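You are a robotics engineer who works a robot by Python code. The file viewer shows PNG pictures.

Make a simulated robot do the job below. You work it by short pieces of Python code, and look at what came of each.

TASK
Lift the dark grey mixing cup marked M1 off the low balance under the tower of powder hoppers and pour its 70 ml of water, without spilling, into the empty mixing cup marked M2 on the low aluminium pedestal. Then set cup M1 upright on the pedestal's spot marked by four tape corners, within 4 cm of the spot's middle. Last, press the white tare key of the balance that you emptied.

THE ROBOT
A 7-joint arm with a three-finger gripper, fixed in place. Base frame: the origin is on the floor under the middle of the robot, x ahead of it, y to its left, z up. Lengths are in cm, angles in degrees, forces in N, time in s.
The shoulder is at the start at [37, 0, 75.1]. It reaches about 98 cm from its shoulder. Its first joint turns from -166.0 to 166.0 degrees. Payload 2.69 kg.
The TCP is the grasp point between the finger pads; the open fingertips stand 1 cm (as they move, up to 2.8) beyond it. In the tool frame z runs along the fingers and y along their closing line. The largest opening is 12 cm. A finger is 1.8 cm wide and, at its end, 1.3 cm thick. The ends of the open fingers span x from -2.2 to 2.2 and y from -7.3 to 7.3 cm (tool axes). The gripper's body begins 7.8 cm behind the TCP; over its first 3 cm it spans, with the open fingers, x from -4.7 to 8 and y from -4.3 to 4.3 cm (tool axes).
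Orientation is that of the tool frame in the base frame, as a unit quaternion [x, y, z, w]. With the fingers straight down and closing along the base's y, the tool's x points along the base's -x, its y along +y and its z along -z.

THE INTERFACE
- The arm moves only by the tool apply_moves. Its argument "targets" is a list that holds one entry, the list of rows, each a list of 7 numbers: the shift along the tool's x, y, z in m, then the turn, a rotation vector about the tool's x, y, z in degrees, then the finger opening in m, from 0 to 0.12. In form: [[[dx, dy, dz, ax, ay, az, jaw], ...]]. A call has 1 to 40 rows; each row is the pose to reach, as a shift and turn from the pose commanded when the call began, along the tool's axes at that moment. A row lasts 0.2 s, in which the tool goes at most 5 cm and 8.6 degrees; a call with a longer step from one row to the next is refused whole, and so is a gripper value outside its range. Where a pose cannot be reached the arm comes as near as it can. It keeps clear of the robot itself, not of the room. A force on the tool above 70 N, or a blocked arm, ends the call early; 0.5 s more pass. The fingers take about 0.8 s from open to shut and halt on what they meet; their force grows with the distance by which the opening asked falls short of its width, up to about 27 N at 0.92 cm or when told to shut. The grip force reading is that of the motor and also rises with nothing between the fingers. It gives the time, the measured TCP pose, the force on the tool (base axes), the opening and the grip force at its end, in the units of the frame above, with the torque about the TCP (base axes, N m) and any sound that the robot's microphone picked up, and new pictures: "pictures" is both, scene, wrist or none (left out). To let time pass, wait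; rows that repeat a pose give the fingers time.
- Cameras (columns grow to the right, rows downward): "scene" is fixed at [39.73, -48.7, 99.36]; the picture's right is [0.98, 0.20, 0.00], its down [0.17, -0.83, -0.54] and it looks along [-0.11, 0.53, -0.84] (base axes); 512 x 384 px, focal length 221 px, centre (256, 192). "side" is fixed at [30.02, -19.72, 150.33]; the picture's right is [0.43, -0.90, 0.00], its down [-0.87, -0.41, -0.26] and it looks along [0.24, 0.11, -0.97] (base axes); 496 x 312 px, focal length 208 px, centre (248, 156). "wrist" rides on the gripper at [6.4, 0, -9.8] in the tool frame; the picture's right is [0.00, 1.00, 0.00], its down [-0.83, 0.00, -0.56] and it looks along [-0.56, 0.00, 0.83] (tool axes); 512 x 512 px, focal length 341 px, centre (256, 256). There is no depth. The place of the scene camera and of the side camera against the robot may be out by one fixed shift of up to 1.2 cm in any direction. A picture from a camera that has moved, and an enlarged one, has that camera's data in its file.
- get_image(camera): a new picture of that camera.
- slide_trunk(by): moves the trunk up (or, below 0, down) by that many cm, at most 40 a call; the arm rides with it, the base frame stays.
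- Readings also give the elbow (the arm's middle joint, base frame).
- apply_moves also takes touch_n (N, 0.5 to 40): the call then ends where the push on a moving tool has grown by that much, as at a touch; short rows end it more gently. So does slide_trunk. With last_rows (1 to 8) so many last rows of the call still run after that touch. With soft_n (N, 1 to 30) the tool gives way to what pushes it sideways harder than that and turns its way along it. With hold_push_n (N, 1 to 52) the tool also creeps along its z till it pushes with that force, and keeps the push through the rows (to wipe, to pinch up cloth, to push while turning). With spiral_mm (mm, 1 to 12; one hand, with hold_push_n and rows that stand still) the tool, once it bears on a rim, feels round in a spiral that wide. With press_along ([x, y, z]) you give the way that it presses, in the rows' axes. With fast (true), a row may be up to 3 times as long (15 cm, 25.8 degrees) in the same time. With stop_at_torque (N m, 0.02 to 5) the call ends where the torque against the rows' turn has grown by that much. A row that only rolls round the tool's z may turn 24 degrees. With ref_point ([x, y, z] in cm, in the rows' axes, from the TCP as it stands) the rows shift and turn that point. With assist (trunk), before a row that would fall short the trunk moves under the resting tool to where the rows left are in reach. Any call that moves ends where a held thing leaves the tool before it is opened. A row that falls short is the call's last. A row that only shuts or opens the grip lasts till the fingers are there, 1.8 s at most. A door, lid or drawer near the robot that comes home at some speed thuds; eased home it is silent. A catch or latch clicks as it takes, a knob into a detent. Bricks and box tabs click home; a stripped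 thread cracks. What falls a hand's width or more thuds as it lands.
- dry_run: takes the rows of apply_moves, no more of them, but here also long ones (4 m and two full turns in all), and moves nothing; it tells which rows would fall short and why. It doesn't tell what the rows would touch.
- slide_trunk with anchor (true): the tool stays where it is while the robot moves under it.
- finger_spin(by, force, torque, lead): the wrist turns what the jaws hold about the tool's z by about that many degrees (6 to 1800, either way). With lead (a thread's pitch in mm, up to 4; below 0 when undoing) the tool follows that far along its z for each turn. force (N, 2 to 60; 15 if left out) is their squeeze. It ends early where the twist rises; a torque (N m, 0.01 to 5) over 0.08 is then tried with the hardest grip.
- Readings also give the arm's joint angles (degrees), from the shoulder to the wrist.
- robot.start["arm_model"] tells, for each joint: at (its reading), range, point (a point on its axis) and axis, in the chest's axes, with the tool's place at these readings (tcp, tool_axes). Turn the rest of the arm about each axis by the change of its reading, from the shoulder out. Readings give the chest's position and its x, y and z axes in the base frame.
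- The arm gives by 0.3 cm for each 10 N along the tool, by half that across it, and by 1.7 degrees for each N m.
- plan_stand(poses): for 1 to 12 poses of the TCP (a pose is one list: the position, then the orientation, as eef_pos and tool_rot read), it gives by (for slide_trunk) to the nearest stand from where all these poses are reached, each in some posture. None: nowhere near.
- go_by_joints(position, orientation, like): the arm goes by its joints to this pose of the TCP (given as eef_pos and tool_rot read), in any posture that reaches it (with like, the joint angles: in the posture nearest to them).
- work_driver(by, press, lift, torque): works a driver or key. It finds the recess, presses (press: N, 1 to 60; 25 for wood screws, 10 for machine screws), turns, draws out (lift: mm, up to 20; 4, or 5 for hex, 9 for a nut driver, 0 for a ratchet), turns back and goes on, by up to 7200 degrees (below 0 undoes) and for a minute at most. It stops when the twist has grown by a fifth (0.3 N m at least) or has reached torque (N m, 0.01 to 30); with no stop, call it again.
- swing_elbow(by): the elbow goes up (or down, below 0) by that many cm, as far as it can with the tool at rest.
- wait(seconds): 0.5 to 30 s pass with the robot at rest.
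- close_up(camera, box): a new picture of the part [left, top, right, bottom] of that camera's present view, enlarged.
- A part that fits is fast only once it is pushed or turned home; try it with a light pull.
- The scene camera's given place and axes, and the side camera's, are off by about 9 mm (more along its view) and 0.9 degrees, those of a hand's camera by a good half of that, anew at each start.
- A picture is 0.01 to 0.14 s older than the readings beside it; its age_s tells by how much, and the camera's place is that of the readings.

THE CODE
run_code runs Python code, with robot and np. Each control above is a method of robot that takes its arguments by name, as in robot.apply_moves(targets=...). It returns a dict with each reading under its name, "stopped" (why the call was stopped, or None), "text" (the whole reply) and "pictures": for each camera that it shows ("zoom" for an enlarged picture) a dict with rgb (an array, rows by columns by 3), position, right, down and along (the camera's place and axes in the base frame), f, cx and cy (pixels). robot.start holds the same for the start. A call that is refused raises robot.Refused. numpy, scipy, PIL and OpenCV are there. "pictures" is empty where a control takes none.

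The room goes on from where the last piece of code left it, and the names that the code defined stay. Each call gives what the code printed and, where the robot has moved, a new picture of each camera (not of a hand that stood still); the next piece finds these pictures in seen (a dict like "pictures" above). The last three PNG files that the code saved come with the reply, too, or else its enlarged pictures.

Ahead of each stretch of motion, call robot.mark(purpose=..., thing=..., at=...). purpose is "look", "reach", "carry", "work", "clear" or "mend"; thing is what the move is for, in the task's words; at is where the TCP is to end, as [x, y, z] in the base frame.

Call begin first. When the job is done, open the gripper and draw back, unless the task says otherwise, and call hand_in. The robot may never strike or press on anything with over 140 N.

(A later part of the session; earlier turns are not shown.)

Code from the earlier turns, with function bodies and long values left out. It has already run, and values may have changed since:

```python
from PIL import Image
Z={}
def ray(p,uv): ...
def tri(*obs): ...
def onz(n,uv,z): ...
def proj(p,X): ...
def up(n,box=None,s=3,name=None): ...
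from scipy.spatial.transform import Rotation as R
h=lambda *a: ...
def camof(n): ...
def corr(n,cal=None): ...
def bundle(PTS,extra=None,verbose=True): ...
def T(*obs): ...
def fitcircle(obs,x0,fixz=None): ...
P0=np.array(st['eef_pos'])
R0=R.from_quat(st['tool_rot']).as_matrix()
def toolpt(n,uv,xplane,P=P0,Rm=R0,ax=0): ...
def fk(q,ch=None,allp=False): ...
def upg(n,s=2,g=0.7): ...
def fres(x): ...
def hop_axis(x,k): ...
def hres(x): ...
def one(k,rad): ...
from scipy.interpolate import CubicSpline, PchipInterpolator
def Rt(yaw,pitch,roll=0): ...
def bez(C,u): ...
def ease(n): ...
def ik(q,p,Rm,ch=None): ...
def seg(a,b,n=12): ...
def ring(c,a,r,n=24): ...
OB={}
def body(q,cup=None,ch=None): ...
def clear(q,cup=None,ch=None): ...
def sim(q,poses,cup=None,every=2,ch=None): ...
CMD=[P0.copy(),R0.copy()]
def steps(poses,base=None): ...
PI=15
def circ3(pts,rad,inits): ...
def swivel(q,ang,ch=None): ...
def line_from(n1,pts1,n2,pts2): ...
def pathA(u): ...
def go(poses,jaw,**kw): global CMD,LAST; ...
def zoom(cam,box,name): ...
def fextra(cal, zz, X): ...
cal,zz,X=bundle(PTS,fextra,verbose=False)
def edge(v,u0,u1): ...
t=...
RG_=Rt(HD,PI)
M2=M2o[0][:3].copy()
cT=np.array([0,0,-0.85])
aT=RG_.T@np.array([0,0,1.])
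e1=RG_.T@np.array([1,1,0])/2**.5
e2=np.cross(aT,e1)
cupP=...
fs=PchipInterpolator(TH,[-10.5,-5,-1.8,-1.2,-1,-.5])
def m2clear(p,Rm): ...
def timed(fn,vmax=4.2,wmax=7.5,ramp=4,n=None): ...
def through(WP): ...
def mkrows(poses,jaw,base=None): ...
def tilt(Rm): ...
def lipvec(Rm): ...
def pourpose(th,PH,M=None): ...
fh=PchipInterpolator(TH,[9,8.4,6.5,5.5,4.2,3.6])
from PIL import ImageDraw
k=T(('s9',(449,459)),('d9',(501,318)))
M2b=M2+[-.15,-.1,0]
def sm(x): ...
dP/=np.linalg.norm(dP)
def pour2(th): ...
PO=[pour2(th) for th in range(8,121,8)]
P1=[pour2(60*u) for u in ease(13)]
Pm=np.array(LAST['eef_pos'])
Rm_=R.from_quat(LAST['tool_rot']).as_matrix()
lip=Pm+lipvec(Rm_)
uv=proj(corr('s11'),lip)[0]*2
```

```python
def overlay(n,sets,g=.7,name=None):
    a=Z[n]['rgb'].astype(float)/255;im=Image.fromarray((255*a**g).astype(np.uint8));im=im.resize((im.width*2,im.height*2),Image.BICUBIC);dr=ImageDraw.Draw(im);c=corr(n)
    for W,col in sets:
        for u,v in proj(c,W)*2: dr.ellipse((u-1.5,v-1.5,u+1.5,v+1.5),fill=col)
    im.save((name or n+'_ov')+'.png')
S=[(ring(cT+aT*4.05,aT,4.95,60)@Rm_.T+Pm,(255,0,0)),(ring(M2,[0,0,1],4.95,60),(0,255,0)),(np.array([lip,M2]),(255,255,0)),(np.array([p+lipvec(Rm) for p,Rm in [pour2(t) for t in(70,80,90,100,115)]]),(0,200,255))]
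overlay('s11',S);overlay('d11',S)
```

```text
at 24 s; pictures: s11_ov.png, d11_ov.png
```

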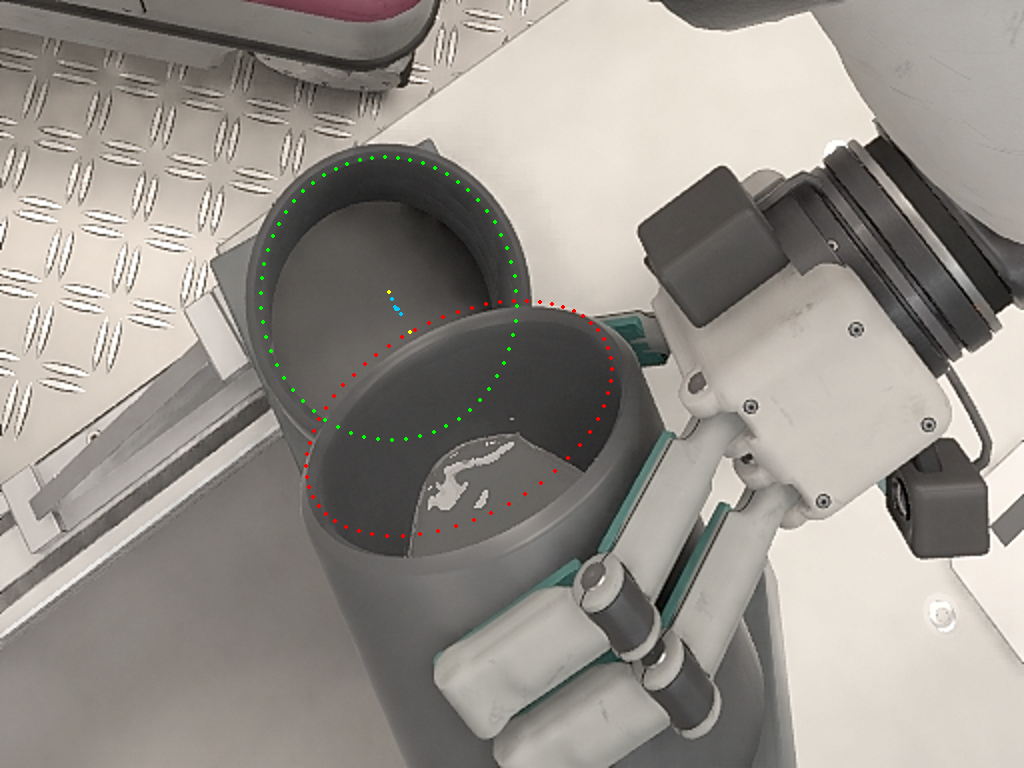

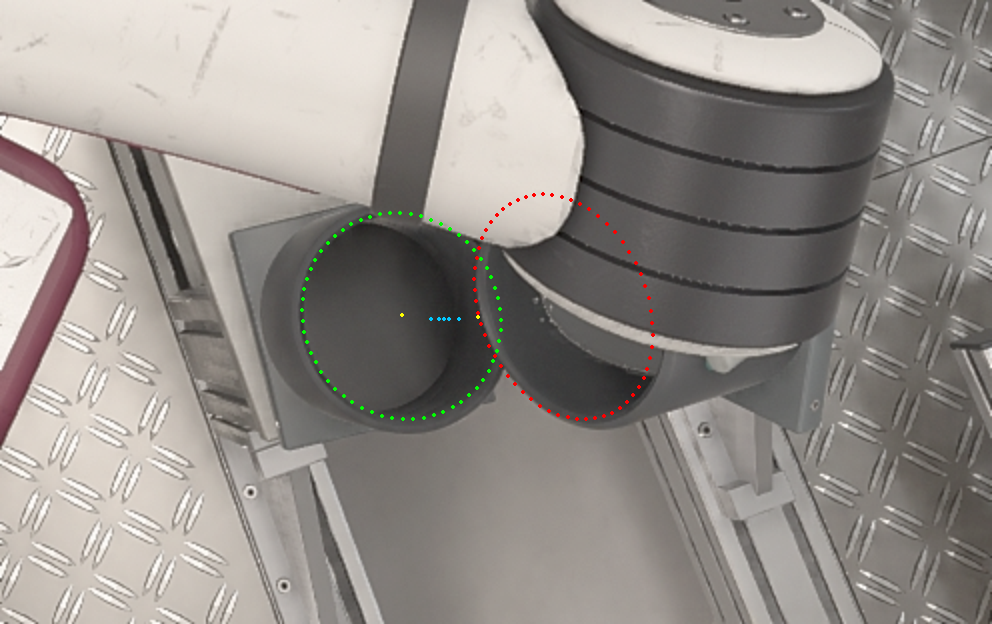

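```python
def pour3(th):
    p,Rm=pour2(th);return (p+dP*0.6*sm((th-60)/8),Rm)
fT=PchipInterpolator([0,2,22,29,33],[60,62.5,96,114,119])
P2_=[pour3(float(fT(i))) for i in range(1,34)];P2_+= [P2_[-1]]*6
print(steps(P2_),min(m2clear(*p) for p in P2_));t=robot.dry_run(targets=[mkrows(P2_,0)])['text'];print(t);assert t.startswith('every row')
r=go(P2_,0.0)
zoom('scene',[215,244,345,374],'s12');upg('s12',g=.7);zoom('side',[258,178,338,248],'d12');upg('d12',g=.7)
```

```text
(np.float64(0.3195286796402619), np.float64(2.917261110564416)) 1.64
every row is in reach
t: 32.1
eef_pos: [39.72, -43.79, 47.56]
tool_rot: [0.646, -0.503, -0.09, 0.567]
force: [-0.3, 0.2, -6.2]
mean force: [-0.26, 0.2, -5.79]
moment: [0.25, 0.08, 0.04]
opening: 10.94
grasp_force: 27.7
joint angles: [82.0, 66.2, 25.9, 128.5, 68.3, -96.3, 121.1]
elbow: [43.97, -36.85, 87.63]
joints allow a turn about the tool's z of: [60.0, -300.0]
trunk travel left (down, up): [-4.8, 53.8]
chest position: [37.13, 0.02, 74.86]
chest axes: [[1.0, 0.0, -0.0012], [0.0, 1.0, 0.0009], [0.0012, -0.0009, 1.0]]
stopped None err [ 0.   -0.07  0.14] [0.03 0.13 0.11]
at 32 s; pictures: scene, wrist, side, s12_up.png, d12_up.png
```

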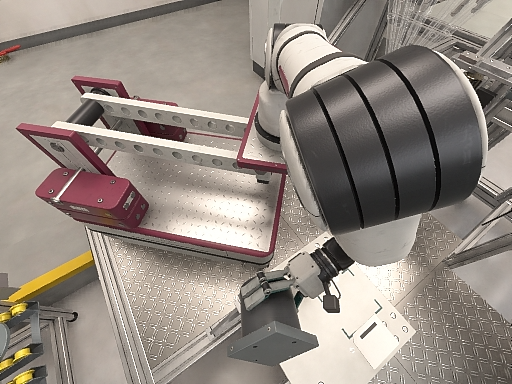

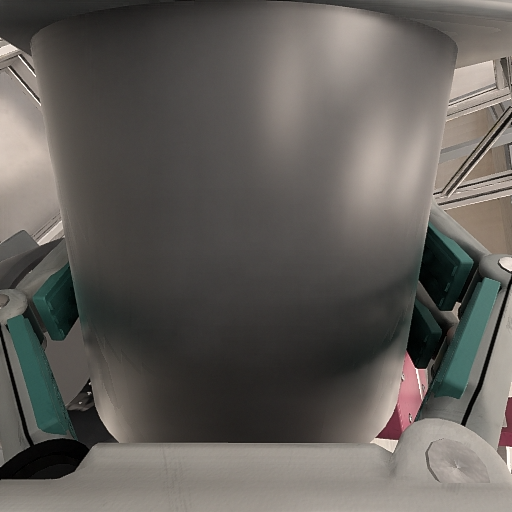

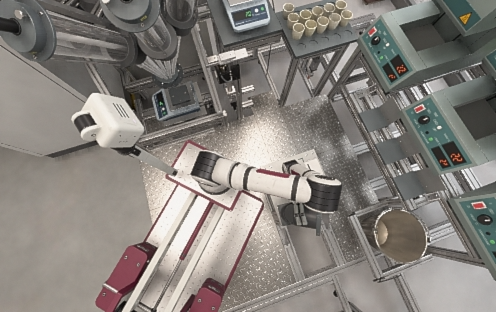

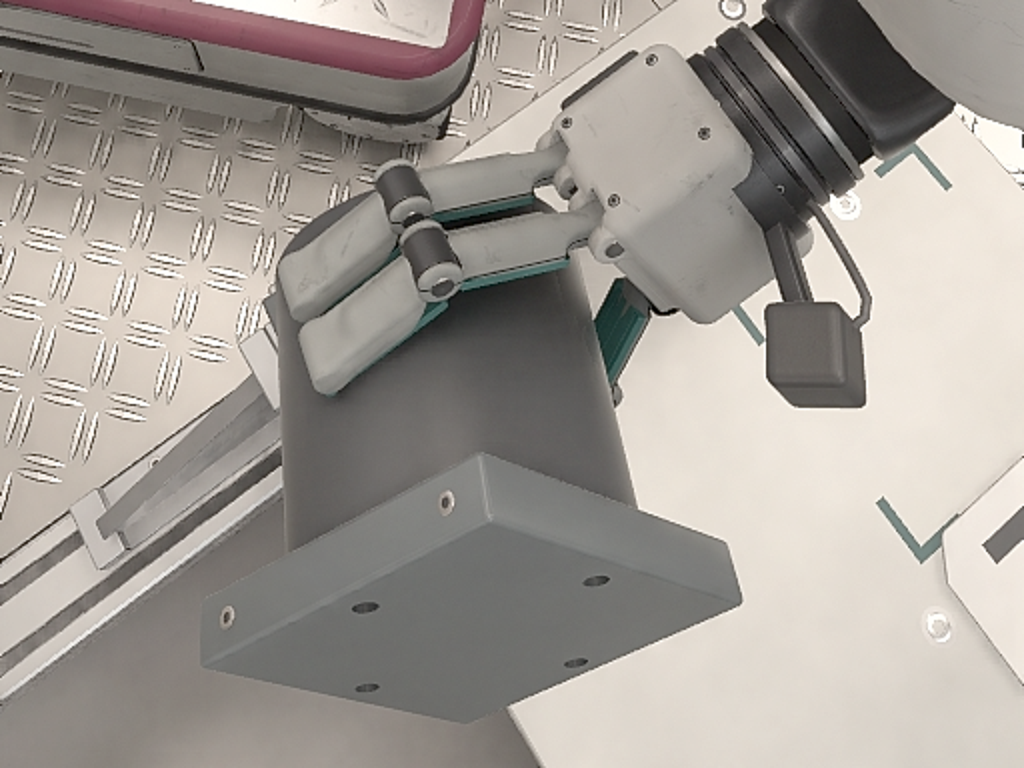

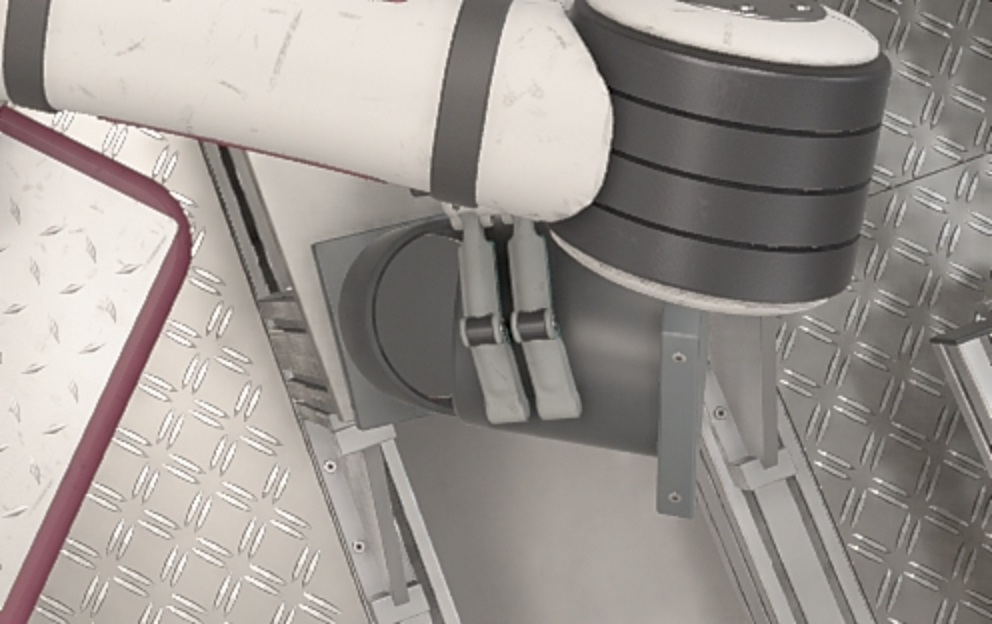

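```python
for a,b in [((397,218),(303,437)),((414,254),(368,466))]:
    x=T(('s_hand',a),('d_hand',b));xt=R0.T@(x[0]-P0);print(x,xt,'height rel TCP',(RG_@xt)[2])
Pm=np.array(LAST['eef_pos']);Rm_=R.from_quat(LAST['tool_rot']).as_matrix()
for uv,yy in [((846,385),1.4),((768,381),1.4),((865,406),-1.4),((786,404),-1.4)]:
    o,d=ray(corr('s12'),h(*uv));o=Rm_.T@(o-Pm);d=Rm_.T@d;xt=o+d*(yy-o[1])/d[1];print(xt,(RG_@xt)[2])
spot=np.mean([X[k] for k in('t1','t2','t3','t4')],0);print(spot)
Rs=Rt(-120,PI);Ps=np.array([63.55,-35.0,26.2+7.9])-Rs@cT;print(Ps)
def par(th):
    k=sm(th/64);return [*pour3(th)[0],-130-7*k,PI+5*k,th]
fB=through([par(119),par(100),par(80),np.array(par(62))+[0.4,0.3,0.3,0,0,0],[49,-47,46.2,-132,18,35],[57,-41.5,42.5,-125,16,9],[62.5,-36,38.3,-120.5,PI,0],[*(Ps+[0,0,1.3]),-120,PI,0]])
Bk=timed(fB,vmax=3.2,wmax=7.5,ramp=4);print(len(Bk),steps(Bk),[float(m2clear(*p)) for p in Bk]);print([round((cupP@Rm.T+p)[:,2].min(),1) for p,Rm in Bk][-10:])
q=sim(LAST['joint angles'],Bk,None,6);print(robot.dry_run(targets=[mkrows(Bk+[(Ps-[0,0,1],Rs)],0)])['text'])
```

```text
(array([61.99, -4.13, 72.87]), [0.05, 0.05]) [  8.26   1.04 -11.67] height rel TCP -4.960472960948253
(array([61.82, -6.51, 73.29]), [0.08, 0.08]) [  8.43  -1.34 -12.09] height rel TCP -5.016875616737706
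[  9.02   1.4  -12.16] -5.566225131565013
[  7.71   1.4  -10.36] -4.768727303665895
[  8.55  -1.4  -12.13] -5.11553506975156
[  7.22  -1.4  -10.17] -4.342168338523864
[ 63.81 -35.16  26.24]
[ 63.14 -35.71  33.88]
24 (np.float64(3.0872834407714462), np.float64(7.416024435784369)) [2.64, 2.5, 2.26, 2.03, 1.9, 1.88, 1.7, 1.71, 1.86, 2.09, 2.33, 2.38, 2.1, 2.02, 2.07, 2.43, 3.28, 4.68, 6.49, 8.52, 10.3, 10.89, 11.05, 11.07]
[np.float64(35.4), np.float64(35.0), np.float64(34.5), np.float64(33.8), np.float64(33.2), np.float64(32.4), np.float64(30.8), np.float64(28.8), np.float64(27.8), np.float64(27.5)]
5 [ 41.5 -46.1  46.8] [ 78.  66.  23. 123.  70. -92.  89.] el [ 46. -36.  88.] {'hop': 40.8, 'noz': 73.2, 'brk': 50.9, 'tab': 40.9, 'post': 60.8, 'chest': 15.1, 'brace': 55.0, 'unit': 49.4}
11 [ 46.7 -47.6  46.6] [ 70.  67.  20. 116.  74. -89.  42.] el [ 51. -35.  87.] {'hop': 39.7, 'noz': 71.7, 'brk': 48.7, 'tab': 37.5, 'post': 59.6, 'chest': 18.2, 'brace': 54.0, 'unit': 47.5}
17 [ 56.9 -41.6  42.6] [ 54.  75.  20. 112.  77. -94.  10.] el [ 61. -31.  82.] {'hop': 38.3, 'noz': 63.9, 'brk': 38.5, 'tab': 28.8, 'post': 48.1, 'chest': 18.5, 'brace': 42.7, 'unit': 36.2}
23 [ 63.1 -35.7  35.2] [ 44.  87.  22. 101.  79. -98.   3.] el [ 66. -26.  74.] {'hop': 38.2, 'noz': 56.7, 'brk': 33.7, 'tab': 23.2, 'post': 37.5, 'chest': 15.0, 'brace': 32.7, 'unit': 28.1}
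every row is in reach
at 32 s; pictures: scene, wrist, side
```

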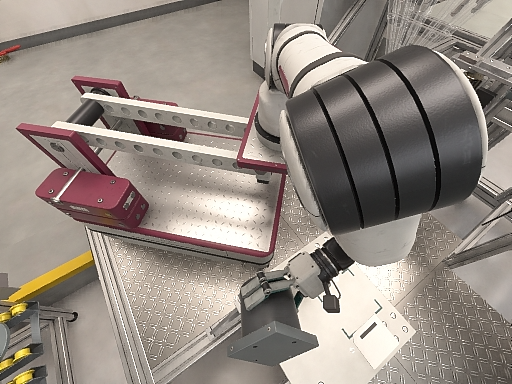

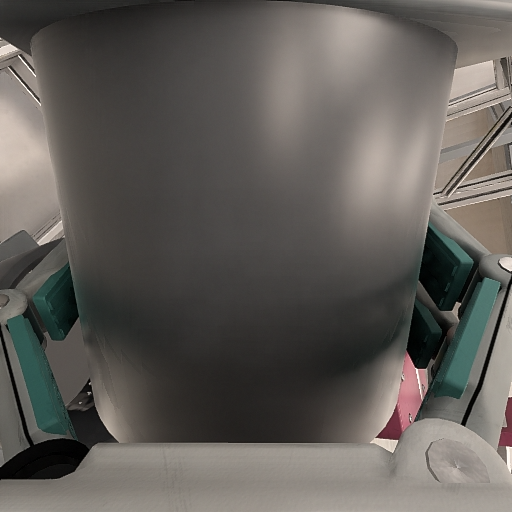

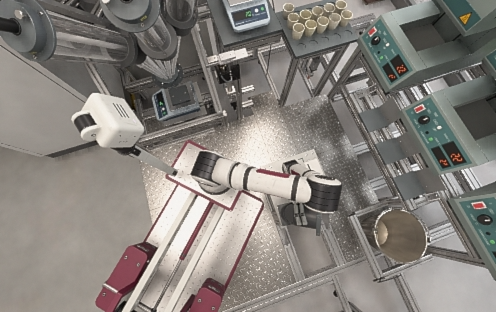

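```python
robot.mark(purpose='carry',thing='mixing cup M1 to the spot marked by four tape corners',at=Ps.tolist())
r=go(Bk,0.0)
zoom('scene',[228,240,400,369],'s13');upg('s13',g=.7);zoom('side',[255,145,345,235],'d13');upg('d13',g=.7);zoom('scene',[232,268,302,338],'s13b');upg('s13b',g=.7)
```

```text
t: 37.3
eef_pos: [62.95, -35.7, 35.34]
tool_rot: [0.689, 0.395, -0.525, 0.305]
force: [0.8, 0.2, -6.3]
moment: [-0.02, 0.06, -0.02]
opening: 10.94
grasp_force: 27.0
joint angles: [43.9, 86.0, 21.7, 102.1, 79.0, -97.6, 3.6]
elbow: [66.58, -26.24, 74.09]
joints allow a turn about the tool's z of: [170.0, -170.0]
trunk travel left (down, up): [-4.8, 53.8]
chest position: [37.16, 0.05, 74.9]
chest axes: [[1.0, 0.0001, -0.0015], [-0.0001, 1.0, 0.0006], [0.0015, -0.0006, 1.0]]
stopped None err [-0.19  0.01  0.16] [ 0.02 -0.38 -0.11]
at 37 s; pictures: scene, wrist, side, s13_up.png, d13_up.png, s13b_up.png
```

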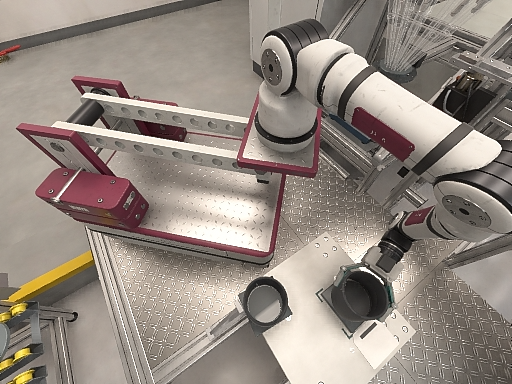

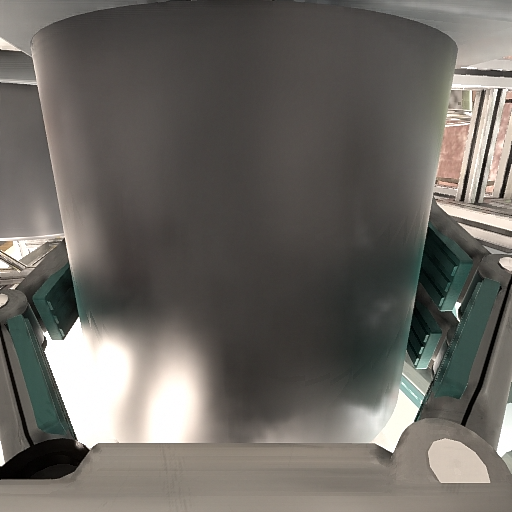

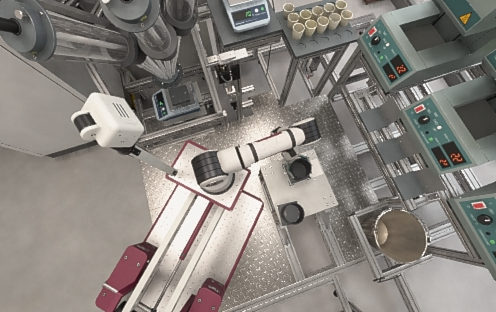

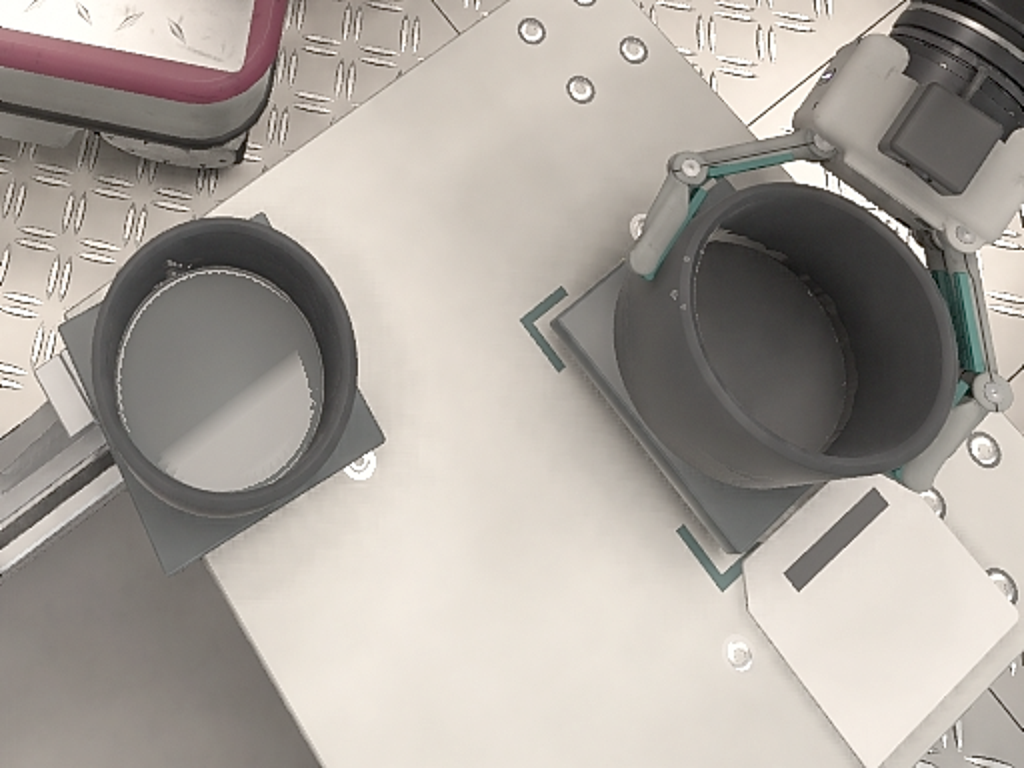

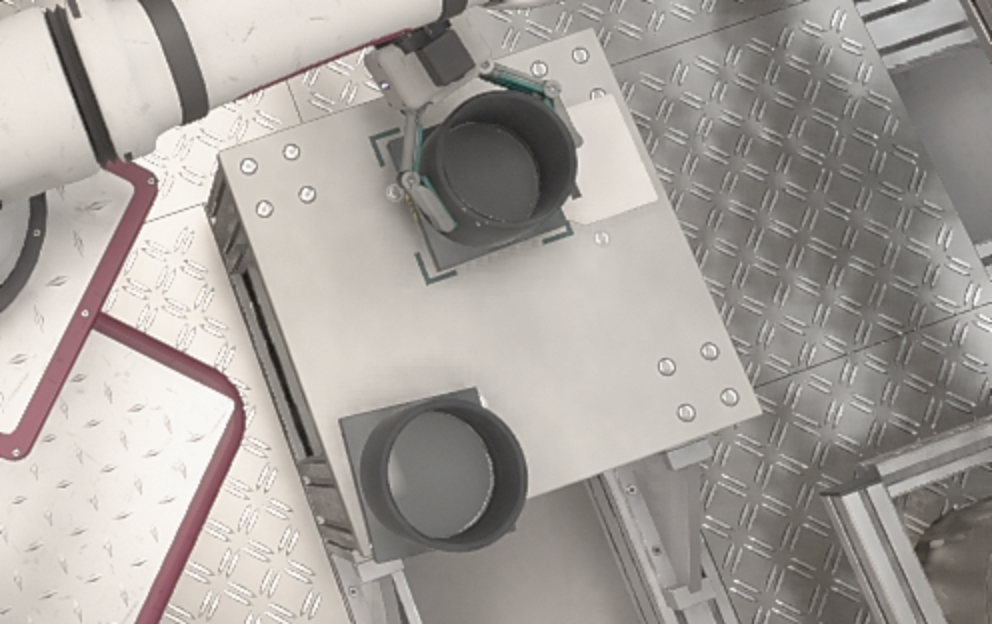

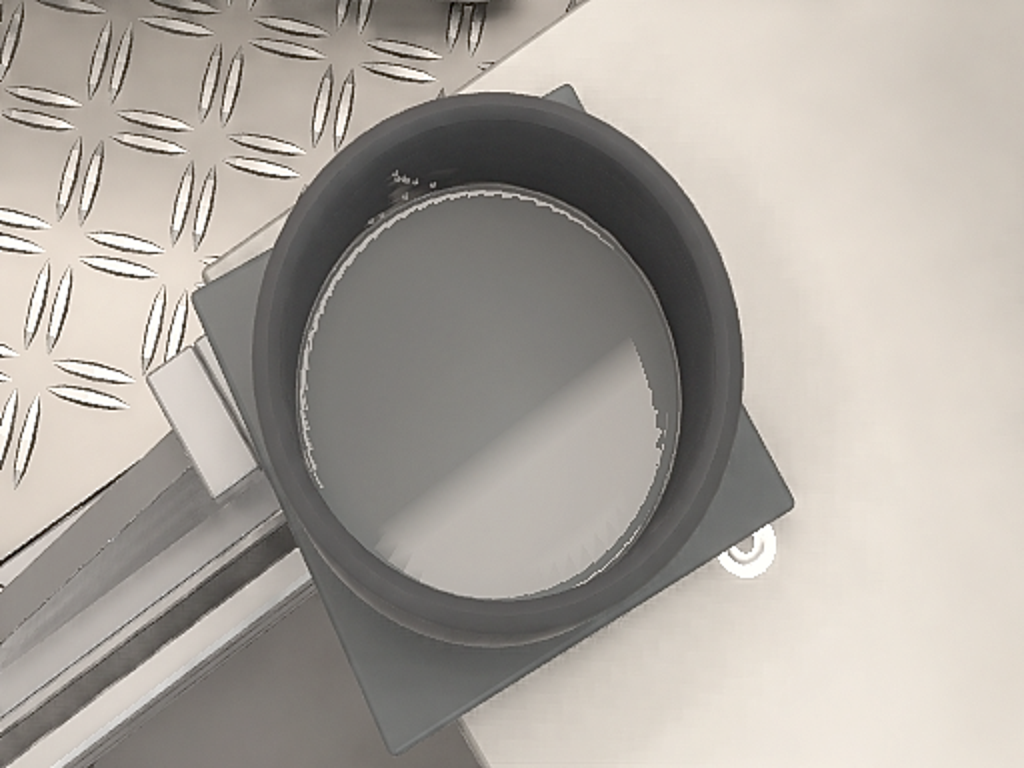

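```python
c0=CMD[0].copy()
D=[(c0-[0,0,z],Rs) for z in (0.35,0.7,1.0,1.2,1.4,1.6,1.8,2.0,2.2,2.4,2.6)]
r=go(D,0.0,touch_n=3.0)
```

```text
t: 39.2
eef_pos: [63.13, -35.86, 34.0]
tool_rot: [0.69, 0.394, -0.526, 0.304]
force: [0.1, -0.5, -5.2]
moment: [-0.02, 0.07, -0.03]
opening: 10.94
grasp_force: 27.1
joint angles: [43.4, 87.7, 21.2, 100.1, 78.8, -97.0, 3.4]
elbow: [66.53, -25.87, 72.64]
joints allow a turn about the tool's z of: [170.0, -170.0]
trunk travel left (down, up): [-4.8, 53.8]
chest position: [37.16, 0.05, 74.9]
chest axes: [[1.0, 0.0, -0.0015], [0.0, 1.0, 0.0006], [0.0015, -0.0006, 1.0]]
stopped in row 7: the force on the tool changed by as much as was asked; the commanded pose now lies on the row's line, as far along as the tool got
stopped stopped in row 7: the force on the tool changed by as much as was asked; the commanded pose now lies on the row's line, as far along as the tool got err [-0.01 -0.15  1.42] [ 0.03 -0.35 -0.33]
at 39 s; pictures: scene, wrist, side
```

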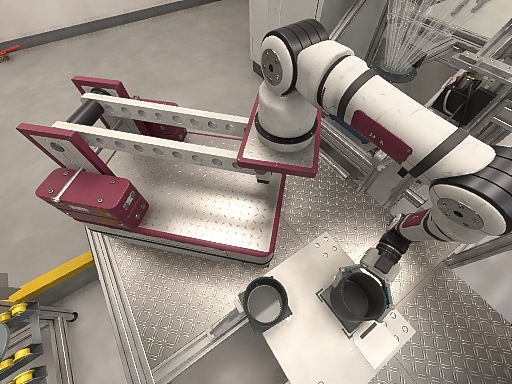

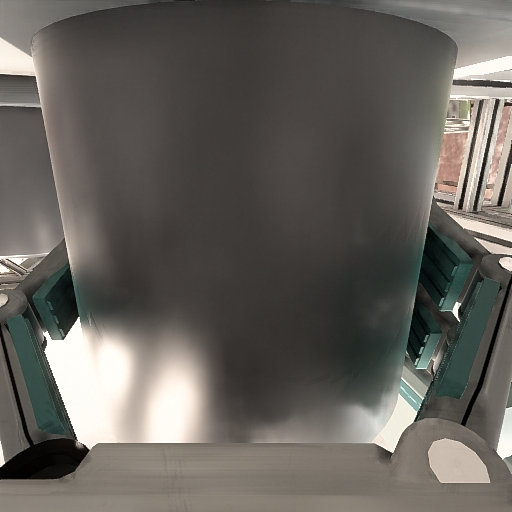

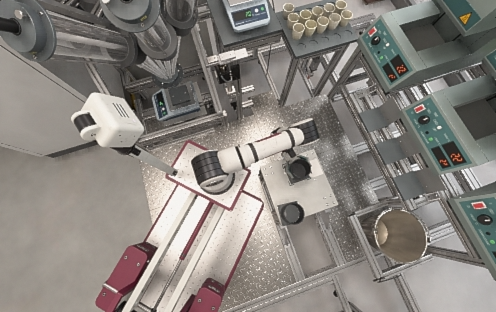

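```python
CMD=[np.array([c0[0],c0[1],33.93]),Rs]
pc=[tri((corr('s_bal'),a),(corr('d10'),h(*b))) for a,b in [((101,187),(347,540)),((196,144),(268,218)),((238,151),(383,148)),((144,199),(468,475))]];print(pc)
Pc=np.array([p[0] for p in pc]);nrm=np.linalg.svd(Pc-Pc.mean(0))[2][2];nrm*=np.sign(nrm[2]);print(nrm,np.degrees(np.arccos(nrm[2])))
print(T(('s_cup',(81,470)),('d10',(403,400))),T(('s_cup',(24,499)),('d10',(418,459))))
im=Image.fromarray(Z['s_bal']['rgb']).crop((70,120,250,230)).resize((1080,660),Image.BICUBIC);im.save('k1.png')
zoom('side',[120,70,200,140],'d14');upg('d14',g=.8)
print('left plate',T(('s_top',(76,547)),('d_mast',(512,170))),T(('s_top',(106,568)),('d_mast',(524,172))))
```

```text
[(array([57.16, 61.15, 20.85]), [0.05, 0.05]), (array([70.65, 74.73, 20.31]), [0.28, 0.28]), (array([75.46, 69.67, 23.19]), [0.14, 0.14]), (array([62.31, 56.37, 23.15]), [0.19, 0.19])]
[-0.24  0.25  0.94] 20.338932543666168
(array([64.18, 61.54, 22.79]), [0.0, 0.0]) (array([61.86, 59.22, 22.74]), [0.0, 0.0])
left plate (array([52.92, 78.77, 23.33]), [1.25, 1.25]) (array([54.98, 79.39, 20.99]), [0.08, 0.08])
at 39 s; pictures: k1.png, d14_up.png
```

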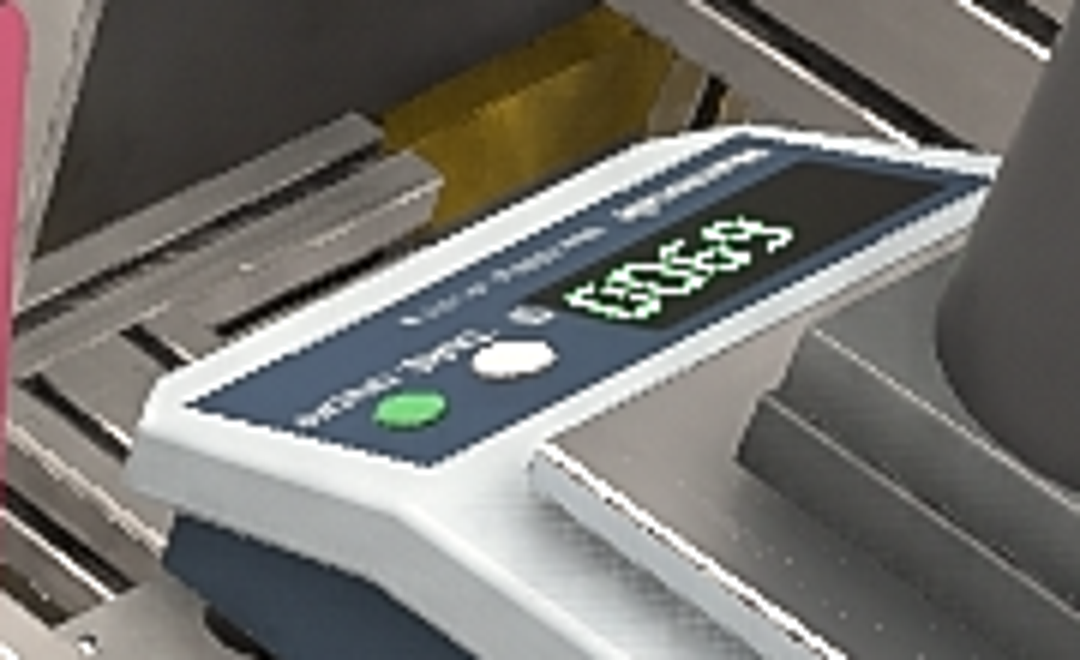

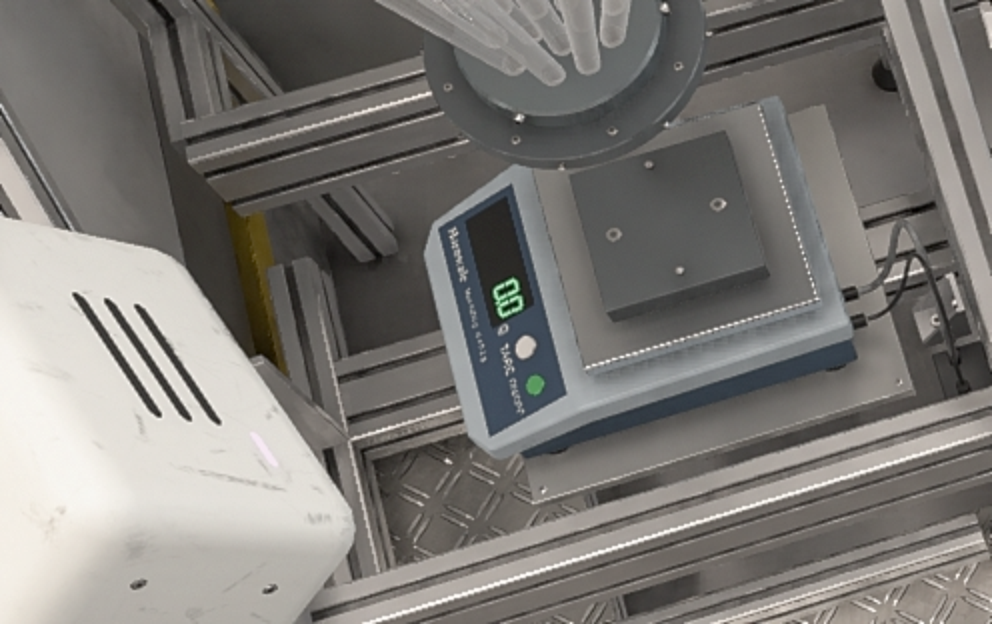

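```python
KEY=np.array([64.19,61.52,22.8]);nK=np.array([-1,1,0])/2**.5*np.sin(np.radians(20))+[0,0,np.cos(np.radians(20))]
def keyori(yw,pt):
    R_=Rt(yw,pt);ph=np.degrees(np.arctan((nK@R_[:,1])/(nK@R_[:,0])));return yw,pt,ph
ko=keyori(30,50);Rk=Rt(*ko);print(ko,Rk.T@nK)
tipT=np.array([2.05,0.45,2.5]);Pk=KEY-Rk@tipT;Pk0=Pk+nK*3;print(Pk,Pk0)
M1c=CMD[0]+Rs@cT
OB['M1']=np.vstack([ring([M1c[0],M1c[1],z],[0,0,1],5.55,36) for z in(28,31,33,35,38.2)])
u_=np.array([1,1,0])/2**.5;v_=np.array([-1,1,0])/2**.5
OB['bal']=np.array([np.array([76.6,55.1,25])+a*u_+b*v_ for a in np.linspace(-9,9,10) for b in np.linspace(-9,9,10)]+[np.array([76.6,55.1,27.5])+a*u_+b*v_ for a in np.linspace(-6,6,7) for b in np.linspace(-6,6,7)])
hs=np.array([np.cos(np.radians(-120)),np.sin(np.radians(-120)),0]);c1=CMD[0]-[0,0,.1]
fK=through([[*c1,-120,PI,0],[*(c1-hs*4+[0,0,.8]),-120,PI,0],[*(c1-hs*8+[0,0,1.6]),-118,PI,0],[74.5,-21,36,-80,16,0],[79,-7,36.5,-12,17,0],[74,13,37,36,17,0],[69.5,32,36.5,52,14,-4],[66,48,33,48,24,-14],[*Pk0,*ko]])
K=timed(fK,vmax=4.7,wmax=8.3,ramp=3);print(len(K),steps(K));q=sim(LAST['joint angles'],K,None,2)
q=LAST['joint angles'];res={a:99 for a in(0,15,30,45)}
for i,(p,Rm) in enumerate(K):
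    q=ik(q,p,Rm)
    if p[1]>25:
        for a in res: res[a]=min(res[a],clear(swivel(q,a))['hop'])
print(res)
print(robot.dry_run(targets=[mkrows(K[-39:]+[(Pk-nK,Rk)],.12)])['text'])
```

```text
(30, 50, np.float64(-31.637701480789378)) [-0.63 -0.   -0.78]
[63.77 62.07 25.99] [63.04 62.8  28.81]
37 (np.float64(4.591630436151415), np.float64(8.08626202558304))
1 [ 64.5 -33.3  34.4] [ 41.  88.  23.  99.  81. -99.   4.] el [ 68. -25.  73.] {'hop': 37.8, 'noz': 54.3, 'brk': 31.7, 'tab': 21.6, 'post': 34.8, 'chest': 14.6, 'brace': 30.1, 'unit': 25.5, 'M1': -0.3, 'bal': 52.1}
3 [ 68.9 -26.7  35.6] [  34.   88.   27.  101.   83. -103.    5.] el [ 71. -20.  73.] {'hop': 36.0, 'noz': 46.5, 'brk': 25.0, 'tab': 16.9, 'post': 28.7, 'chest': 14.9, 'brace': 23.5, 'unit': 17.6, 'M1': 4.2, 'bal': 45.1}
5 [ 72.2 -23.8  35.9] [  28.   87.   26.  107.   74. -103.    5.] el [ 73. -17.  73.] {'hop': 34.4, 'noz': 42.0, 'brk': 23.1, 'tab': 13.8, 'post': 25.7, 'chest': 15.3, 'brace': 19.8, 'unit': 15.8, 'M1': 5.7, 'bal': 41.0}
7 [ 74.4 -21.2  36. ] [  23.   87.   22.  114.   63. -103.    7.] el [ 74. -14.  74.] {'hop': 33.1, 'noz': 39.8, 'brk': 22.8, 'tab': 11.7, 'post': 25.0, 'chest': 15.7, 'brace': 18.6, 'unit': 17.2, 'M1': 6.9, 'bal': 39.1}
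9 [ 76.  -18.1  36.1] [  18.   86.   18.  120.   52. -104.    8.] el [ 75. -11.  74.] {'hop': 31.9, 'noz': 39.3, 'brk': 22.4, 'tab': 10.3, 'post': 25.6, 'chest': 15.0, 'brace': 19.4, 'unit': 19.7, 'M1': 8.8, 'bal': 38.9}
11 [ 77.3 -15.1  36.2] [  13.   86.   13.  125.   40. -106.   10.] el [76. -8. 74.] {'hop': 30.7, 'noz': 40.7, 'brk': 21.4, 'tab': 9.7, 'post': 27.7, 'chest': 11.4, 'brace': 21.6, 'unit': 20.2, 'M1': 10.8, 'bal': 40.5}
13 [ 78.4 -12.   36.3] [   8.   87.    6.  129.   27. -108.   10.] el [76. -5. 73.] {'hop': 29.3, 'noz': 43.1, 'brk': 18.9, 'tab': 9.9, 'post': 29.2, 'chest': 8.7, 'brace': 24.4, 'unit': 19.6, 'M1': 13.4, 'bal': 43.1}
15 [79.  -8.3 36.5] [   3.   88.   -2.  131.   14. -111.   11.] el [76. -2. 73.] {'hop': 27.7, 'noz': 44.9, 'brk': 16.4, 'tab': 11.1, 'post': 26.4, 'chest': 7.0, 'brace': 21.3, 'unit': 17.0, 'M1': 16.2, 'bal': 43.1}
17 [78.6 -3.5 36.6] [  -4.   90.   -8.  132.    2. -114.   10.] el [76.  2. 72.] {'hop': 25.1, 'noz': 42.2, 'brk': 13.9, 'tab': 11.7, 'post': 22.7, 'chest': 6.0, 'brace': 17.4, 'unit': 14.0, 'M1': 19.9, 'bal': 39.1}
19 [77.2  2.1 36.8] [ -12.   92.  -13.  133.   -8. -119.    8.] el [76.  7. 70.] {'hop': 21.6, 'noz': 37.4, 'brk': 11.5, 'tab': 9.2, 'post': 19.6, 'chest': 5.4, 'brace': 13.2, 'unit': 11.2, 'M1': 21.3, 'bal': 34.4}
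21 [75.2  8.8 37. ] [ -20.   93.  -16.  134.  -15. -121.    5.] el [74. 13. 70.] {'hop': 17.2, 'noz': 32.0, 'brk': 9.5, 'tab': 7.3, 'post': 16.6, 'chest': 5.4, 'brace': 10.2, 'unit': 8.7, 'M1': 22.7, 'bal': 29.4}
23 [73. 17. 37.] [ -29.   91.  -13.  133.  -17. -119.    1.] el [72. 18. 71.] {'hop': 11.9, 'noz': 25.7, 'brk': 8.3, 'tab': 8.2, 'post': 15.0, 'chest': 5.8, 'brace': 9.3, 'unit': 7.9, 'M1': 26.9, 'bal': 23.8}
25 [71.  25.7 36.8] [ -38.   89.   -9.  130.  -15. -115.   -3.] el [68. 24. 72.] {'hop': 7.7, 'noz': 19.8, 'brk': 8.5, 'tab': 9.9, 'post': 12.1, 'chest': 6.6, 'brace': 5.1, 'unit': 6.8, 'M1': 32.7, 'bal': 19.0}
27 [68.9 34.6 36.3] [ -45.   87.   -1.  125.   -8. -107.   -8.] el [65. 28. 74.] {'hop': 4.1, 'noz': 14.8, 'brk': 11.3, 'tab': 14.5, 'post': 11.3, 'chest': 5.6, 'brace': 5.2, 'unit': 11.2, 'M1': 41.0, 'bal': 14.9}
29 [67.  43.2 34.3] [-51.  84.   7. 118.   4. -92. -16.] el [61. 31. 76.] {'hop': 2.0, 'noz': 11.3, 'brk': 15.5, 'tab': 18.9, 'post': 11.0, 'chest': 5.1, 'brace': 10.6, 'unit': 17.5, 'M1': 50.8, 'bal': 9.7}
31 [65.3 51.5 32.1] [-58.  81.  12. 107.  18. -73. -27.] el [57. 34. 77.] {'hop': 2.1, 'noz': 9.2, 'brk': 20.1, 'tab': 23.4, 'post': 9.3, 'chest': 11.1, 'brace': 17.7, 'unit': 23.6, 'M1': 55.5, 'bal': 5.3}
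33 [63.9 58.4 30.2] [-64.  80.  14.  91.  41. -51. -47.] el [53. 36. 78.] {'hop': 3.3, 'noz': 9.1, 'brk': 24.2, 'tab': 27.7, 'post': 10.1, 'chest': 17.0, 'brace': 24.3, 'unit': 27.8, 'M1': 56.8, 'bal': 3.5}
35 [63.1 62.5 28.9] [-67.  82.  15.  77.  67. -40. -71.] el [52. 37. 77.] {'hop': 4.2, 'noz': 9.4, 'brk': 25.8, 'tab': 30.0, 'post': 11.7, 'chest': 16.2, 'brace': 28.2, 'unit': 29.1, 'M1': 56.9, 'bal': 3.2}
36 [63.  62.8 28.8] [-67.  83.  15.  75.  69. -39. -74.] el [52. 37. 76.] {'hop': 4.4, 'noz': 9.4, 'brk': 25.8, 'tab': 30.0, 'post': 11.8, 'chest': 16.1, 'brace': 28.5, 'unit': 29.0, 'M1': 56.9, 'bal': 3.3}
{0: 2.6, 15: 1.8, 30: 2.1, 45: 3.8}
would fall short: row 35 (row 35: the arm would meet the robot's body; short by 0.4 cm and 1.0 degrees; another posture of the arm reaches the last pose; with assist the robot looks for a place from which the rows are in reach)
at 39 s; pictures: scene, wrist, side
```

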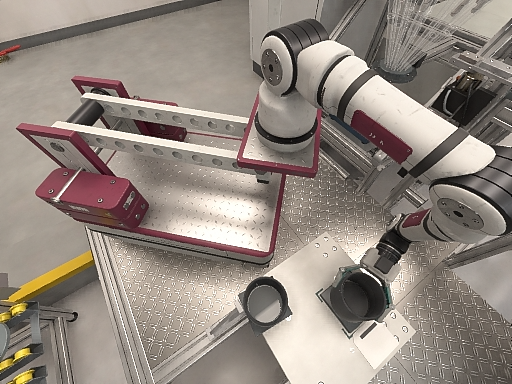

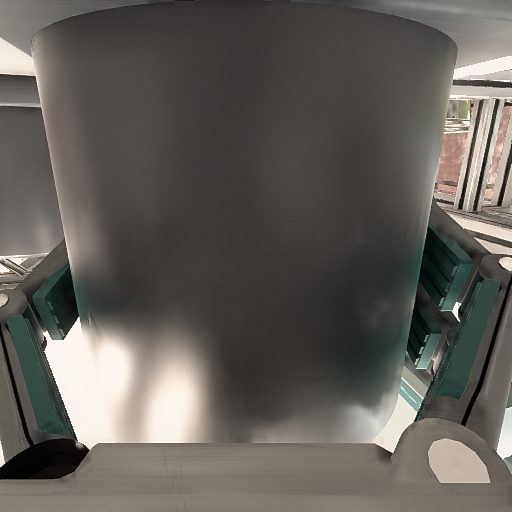

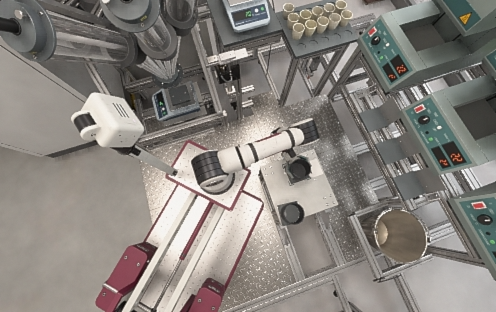

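```python
def body(q,cup=None,ch=None,jaw=12):
    p,Rm,ps,ax=fk(q,ch,True)
    S=[(c,5.5) for c in seg(ps[2],ps[3],6)[1:]]+[(ps[3],7)]+[(c,5) for c in seg(ps[4],ps[5],8)]+[(ps[5],6)]
    S+=[(p+Rm@[0,0,z],5) for z in(-20,-16,-12)]+[(p+Rm@[7.2,0,-11],2.2)]+[(p+Rm@[0,0,z],2.5) for z in(-5,-2,.5)]
    return S
def evalp(K,q=None):
    q=LAST['joint angles'] if q is None else q;m={};j6=0;j4=0
    for p,Rm in K[3:]:
        q=ik(q,p,Rm);j6=max(j6,abs(q[5]));j4=max(j4,q[3])
        for k,v in clear(q).items():m[k]=min(m.get(k,99),v)
    return round(j6),round(j4),m,q.round(0),fk(q,None,True)[2][3].round(0)
def mkK(yw,pt,mid):
    ko=keyori(yw,pt);Rk=Rt(*ko);Pk=KEY-Rk@tipT;Pk0=Pk+nK*2.8
    f=through([[*c1,-120,PI,0],[*(c1-hs*4+[0,0,.8]),-120,PI,0],[*(c1-hs*8+[0,0,1.6]),-118,PI,0]]+mid+[[*Pk0,*ko]])
    return timed(f,vmax=4.7,wmax=8.3,ramp=3),ko,Rk,Pk,Pk0
mids={'a':[[74.5,-21,36,-80,22,0],[78,-7,36.5,-12,33,0],[73.5,13,36.5,38,29,0],[69,32,34,56,18,-4],[65.5,48,31,52,23,-14]],
'b':[[74.5,-21,36,-80,22,0],[78,-7,36.5,-8,33,0],[73,13,36,46,28,0],[68,32,33.5,62,18,-4],[65,48,30.5,58,23,-13]]}
for k,mid in mids.items():
    for yw,pt in((35,42),(45,40),(55,40)):
        K,ko,Rk,Pk,Pk0=mkK(yw,pt,mid);print(k,np.round(ko),len(K),round(np.degrees(np.arccos(-Rk[:,2]@nK))),evalp(K));print('   ',robot.dry_run(targets=[mkrows(K[-39:]+[(Pk-nK,Rk)],.12)])['text'])
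```

```text
a [ 35.  42. -27.] 37 48 (103, 139, {'hop': 4.3, 'noz': 10.7, 'brk': 8.2, 'tab': 5.7, 'post': 7.1, 'chest': 4.0, 'brace': 4.8, 'unit': 8.6, 'M1': 1.4, 'bal': 1.8}, array([-54.,  90.,  35.,  80.,  43., -58., -71.]), array([58., 33., 72.]))
    every row is in reach
a [ 45.  40. -25.] 36 53 (103, 139, {'hop': 4.0, 'noz': 10.3, 'brk': 8.3, 'tab': 5.7, 'post': 7.0, 'chest': 4.0, 'brace': 4.9, 'unit': 8.6, 'M1': 1.5, 'bal': 2.0}, array([-53.,  88.,  31.,  85.,  32., -54., -65.]), array([59., 33., 73.]))
    every row is in reach
a [ 55.  40. -24.] 36 56 (103, 139, {'hop': 3.1, 'noz': 9.3, 'brk': 8.2, 'tab': 5.7, 'post': 7.0, 'chest': 4.0, 'brace': 5.0, 'unit': 8.6, 'M1': 1.5, 'bal': 2.0}, array([-52.,  86.,  27.,  88.,  21., -48., -60.]), array([60., 32., 74.]))
    every row is in reach
b [ 35.  42. -27.] 38 48 (103, 138, {'hop': 4.1, 'noz': 10.7, 'brk': 8.1, 'tab': 6.0, 'post': 6.7, 'chest': 4.5, 'brace': 5.1, 'unit': 8.5, 'M1': 1.4, 'bal': 1.8}, array([-55.,  89.,  33.,  80.,  44., -57., -70.]), array([58., 33., 72.]))
    every row is in reach
b [ 45.  40. -25.] 37 53 (103, 138, {'hop': 3.8, 'noz': 10.3, 'brk': 8.2, 'tab': 5.9, 'post': 6.6, 'chest': 4.5, 'brace': 5.1, 'unit': 8.5, 'M1': 1.5, 'bal': 1.8}, array([-54.,  88.,  29.,  85.,  33., -53., -63.]), array([59., 33., 73.]))
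    every row is in reach
b [ 55.  40. -24.] 37 56 (103, 138, {'hop': 3.0, 'noz': 9.3, 'brk': 8.2, 'tab': 5.9, 'post': 6.6, 'chest': 4.5, 'brace': 5.2, 'unit': 8.5, 'M1': 1.5, 'bal': 1.8}, array([-53.,  86.,  25.,  88.,  21., -48., -58.]), array([59., 32., 75.]))
    every row is in reach
at 39 s; pictures: scene, wrist, side
```

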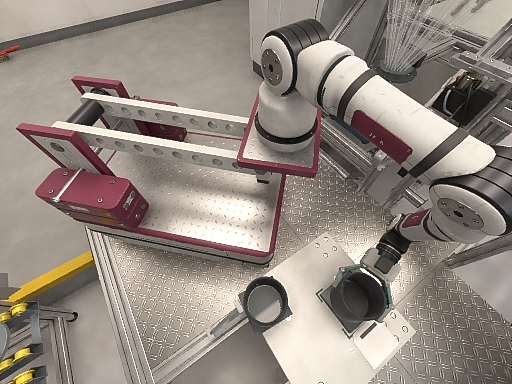

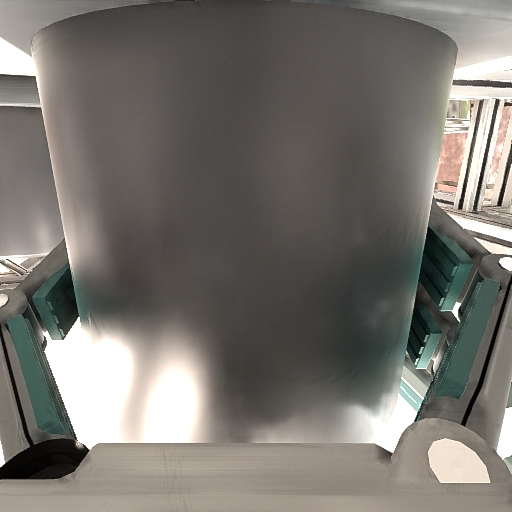

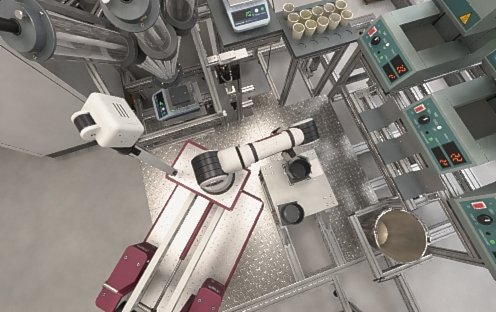

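```python
Pr=c1-hs*9+[0,0,1.6]
robot.mark(purpose='clear',thing='mixing cup M1',at=Pr.tolist())
L=[(c1,Rs),(c1,Rs)]+[(c1+(Pr-c1)*u,Rs) for u in ease(7)]
r=go(L,[0.0]+[.12]*8)
zoom('scene',[300,250,420,370],'s15');upg('s15',g=.7);zoom('side',[262,145,332,200],'d15');upg('d15',g=.7)
```

```text
t: 41.6
eef_pos: [67.47, -27.89, 35.44]
tool_rot: [0.689, 0.394, -0.527, 0.304]
force: [0.1, -0.1, -1.2]
moment: [-0.02, -0.02, -0.01]
opening: 11.98
grasp_force: 0.1
joint angles: [30.7, 86.1, 21.7, 98.5, 91.4, -96.4, 4.9]
elbow: [71.54, -19.05, 74.22]
joints allow a turn about the tool's z of: [170.0, -170.0]
trunk travel left (down, up): [-4.8, 53.8]
chest position: [37.03, -0.14, 75.11]
chest axes: [[1.0, -0.0001, -0.0014], [0.0001, 1.0, 0.0003], [0.0014, -0.0003, 1.0]]
stopped None err [-0.17  0.03  0.01] [-0.05 -0.21 -0.31]
at 42 s; pictures: scene, wrist, side, s15_up.png, d15_up.png
```

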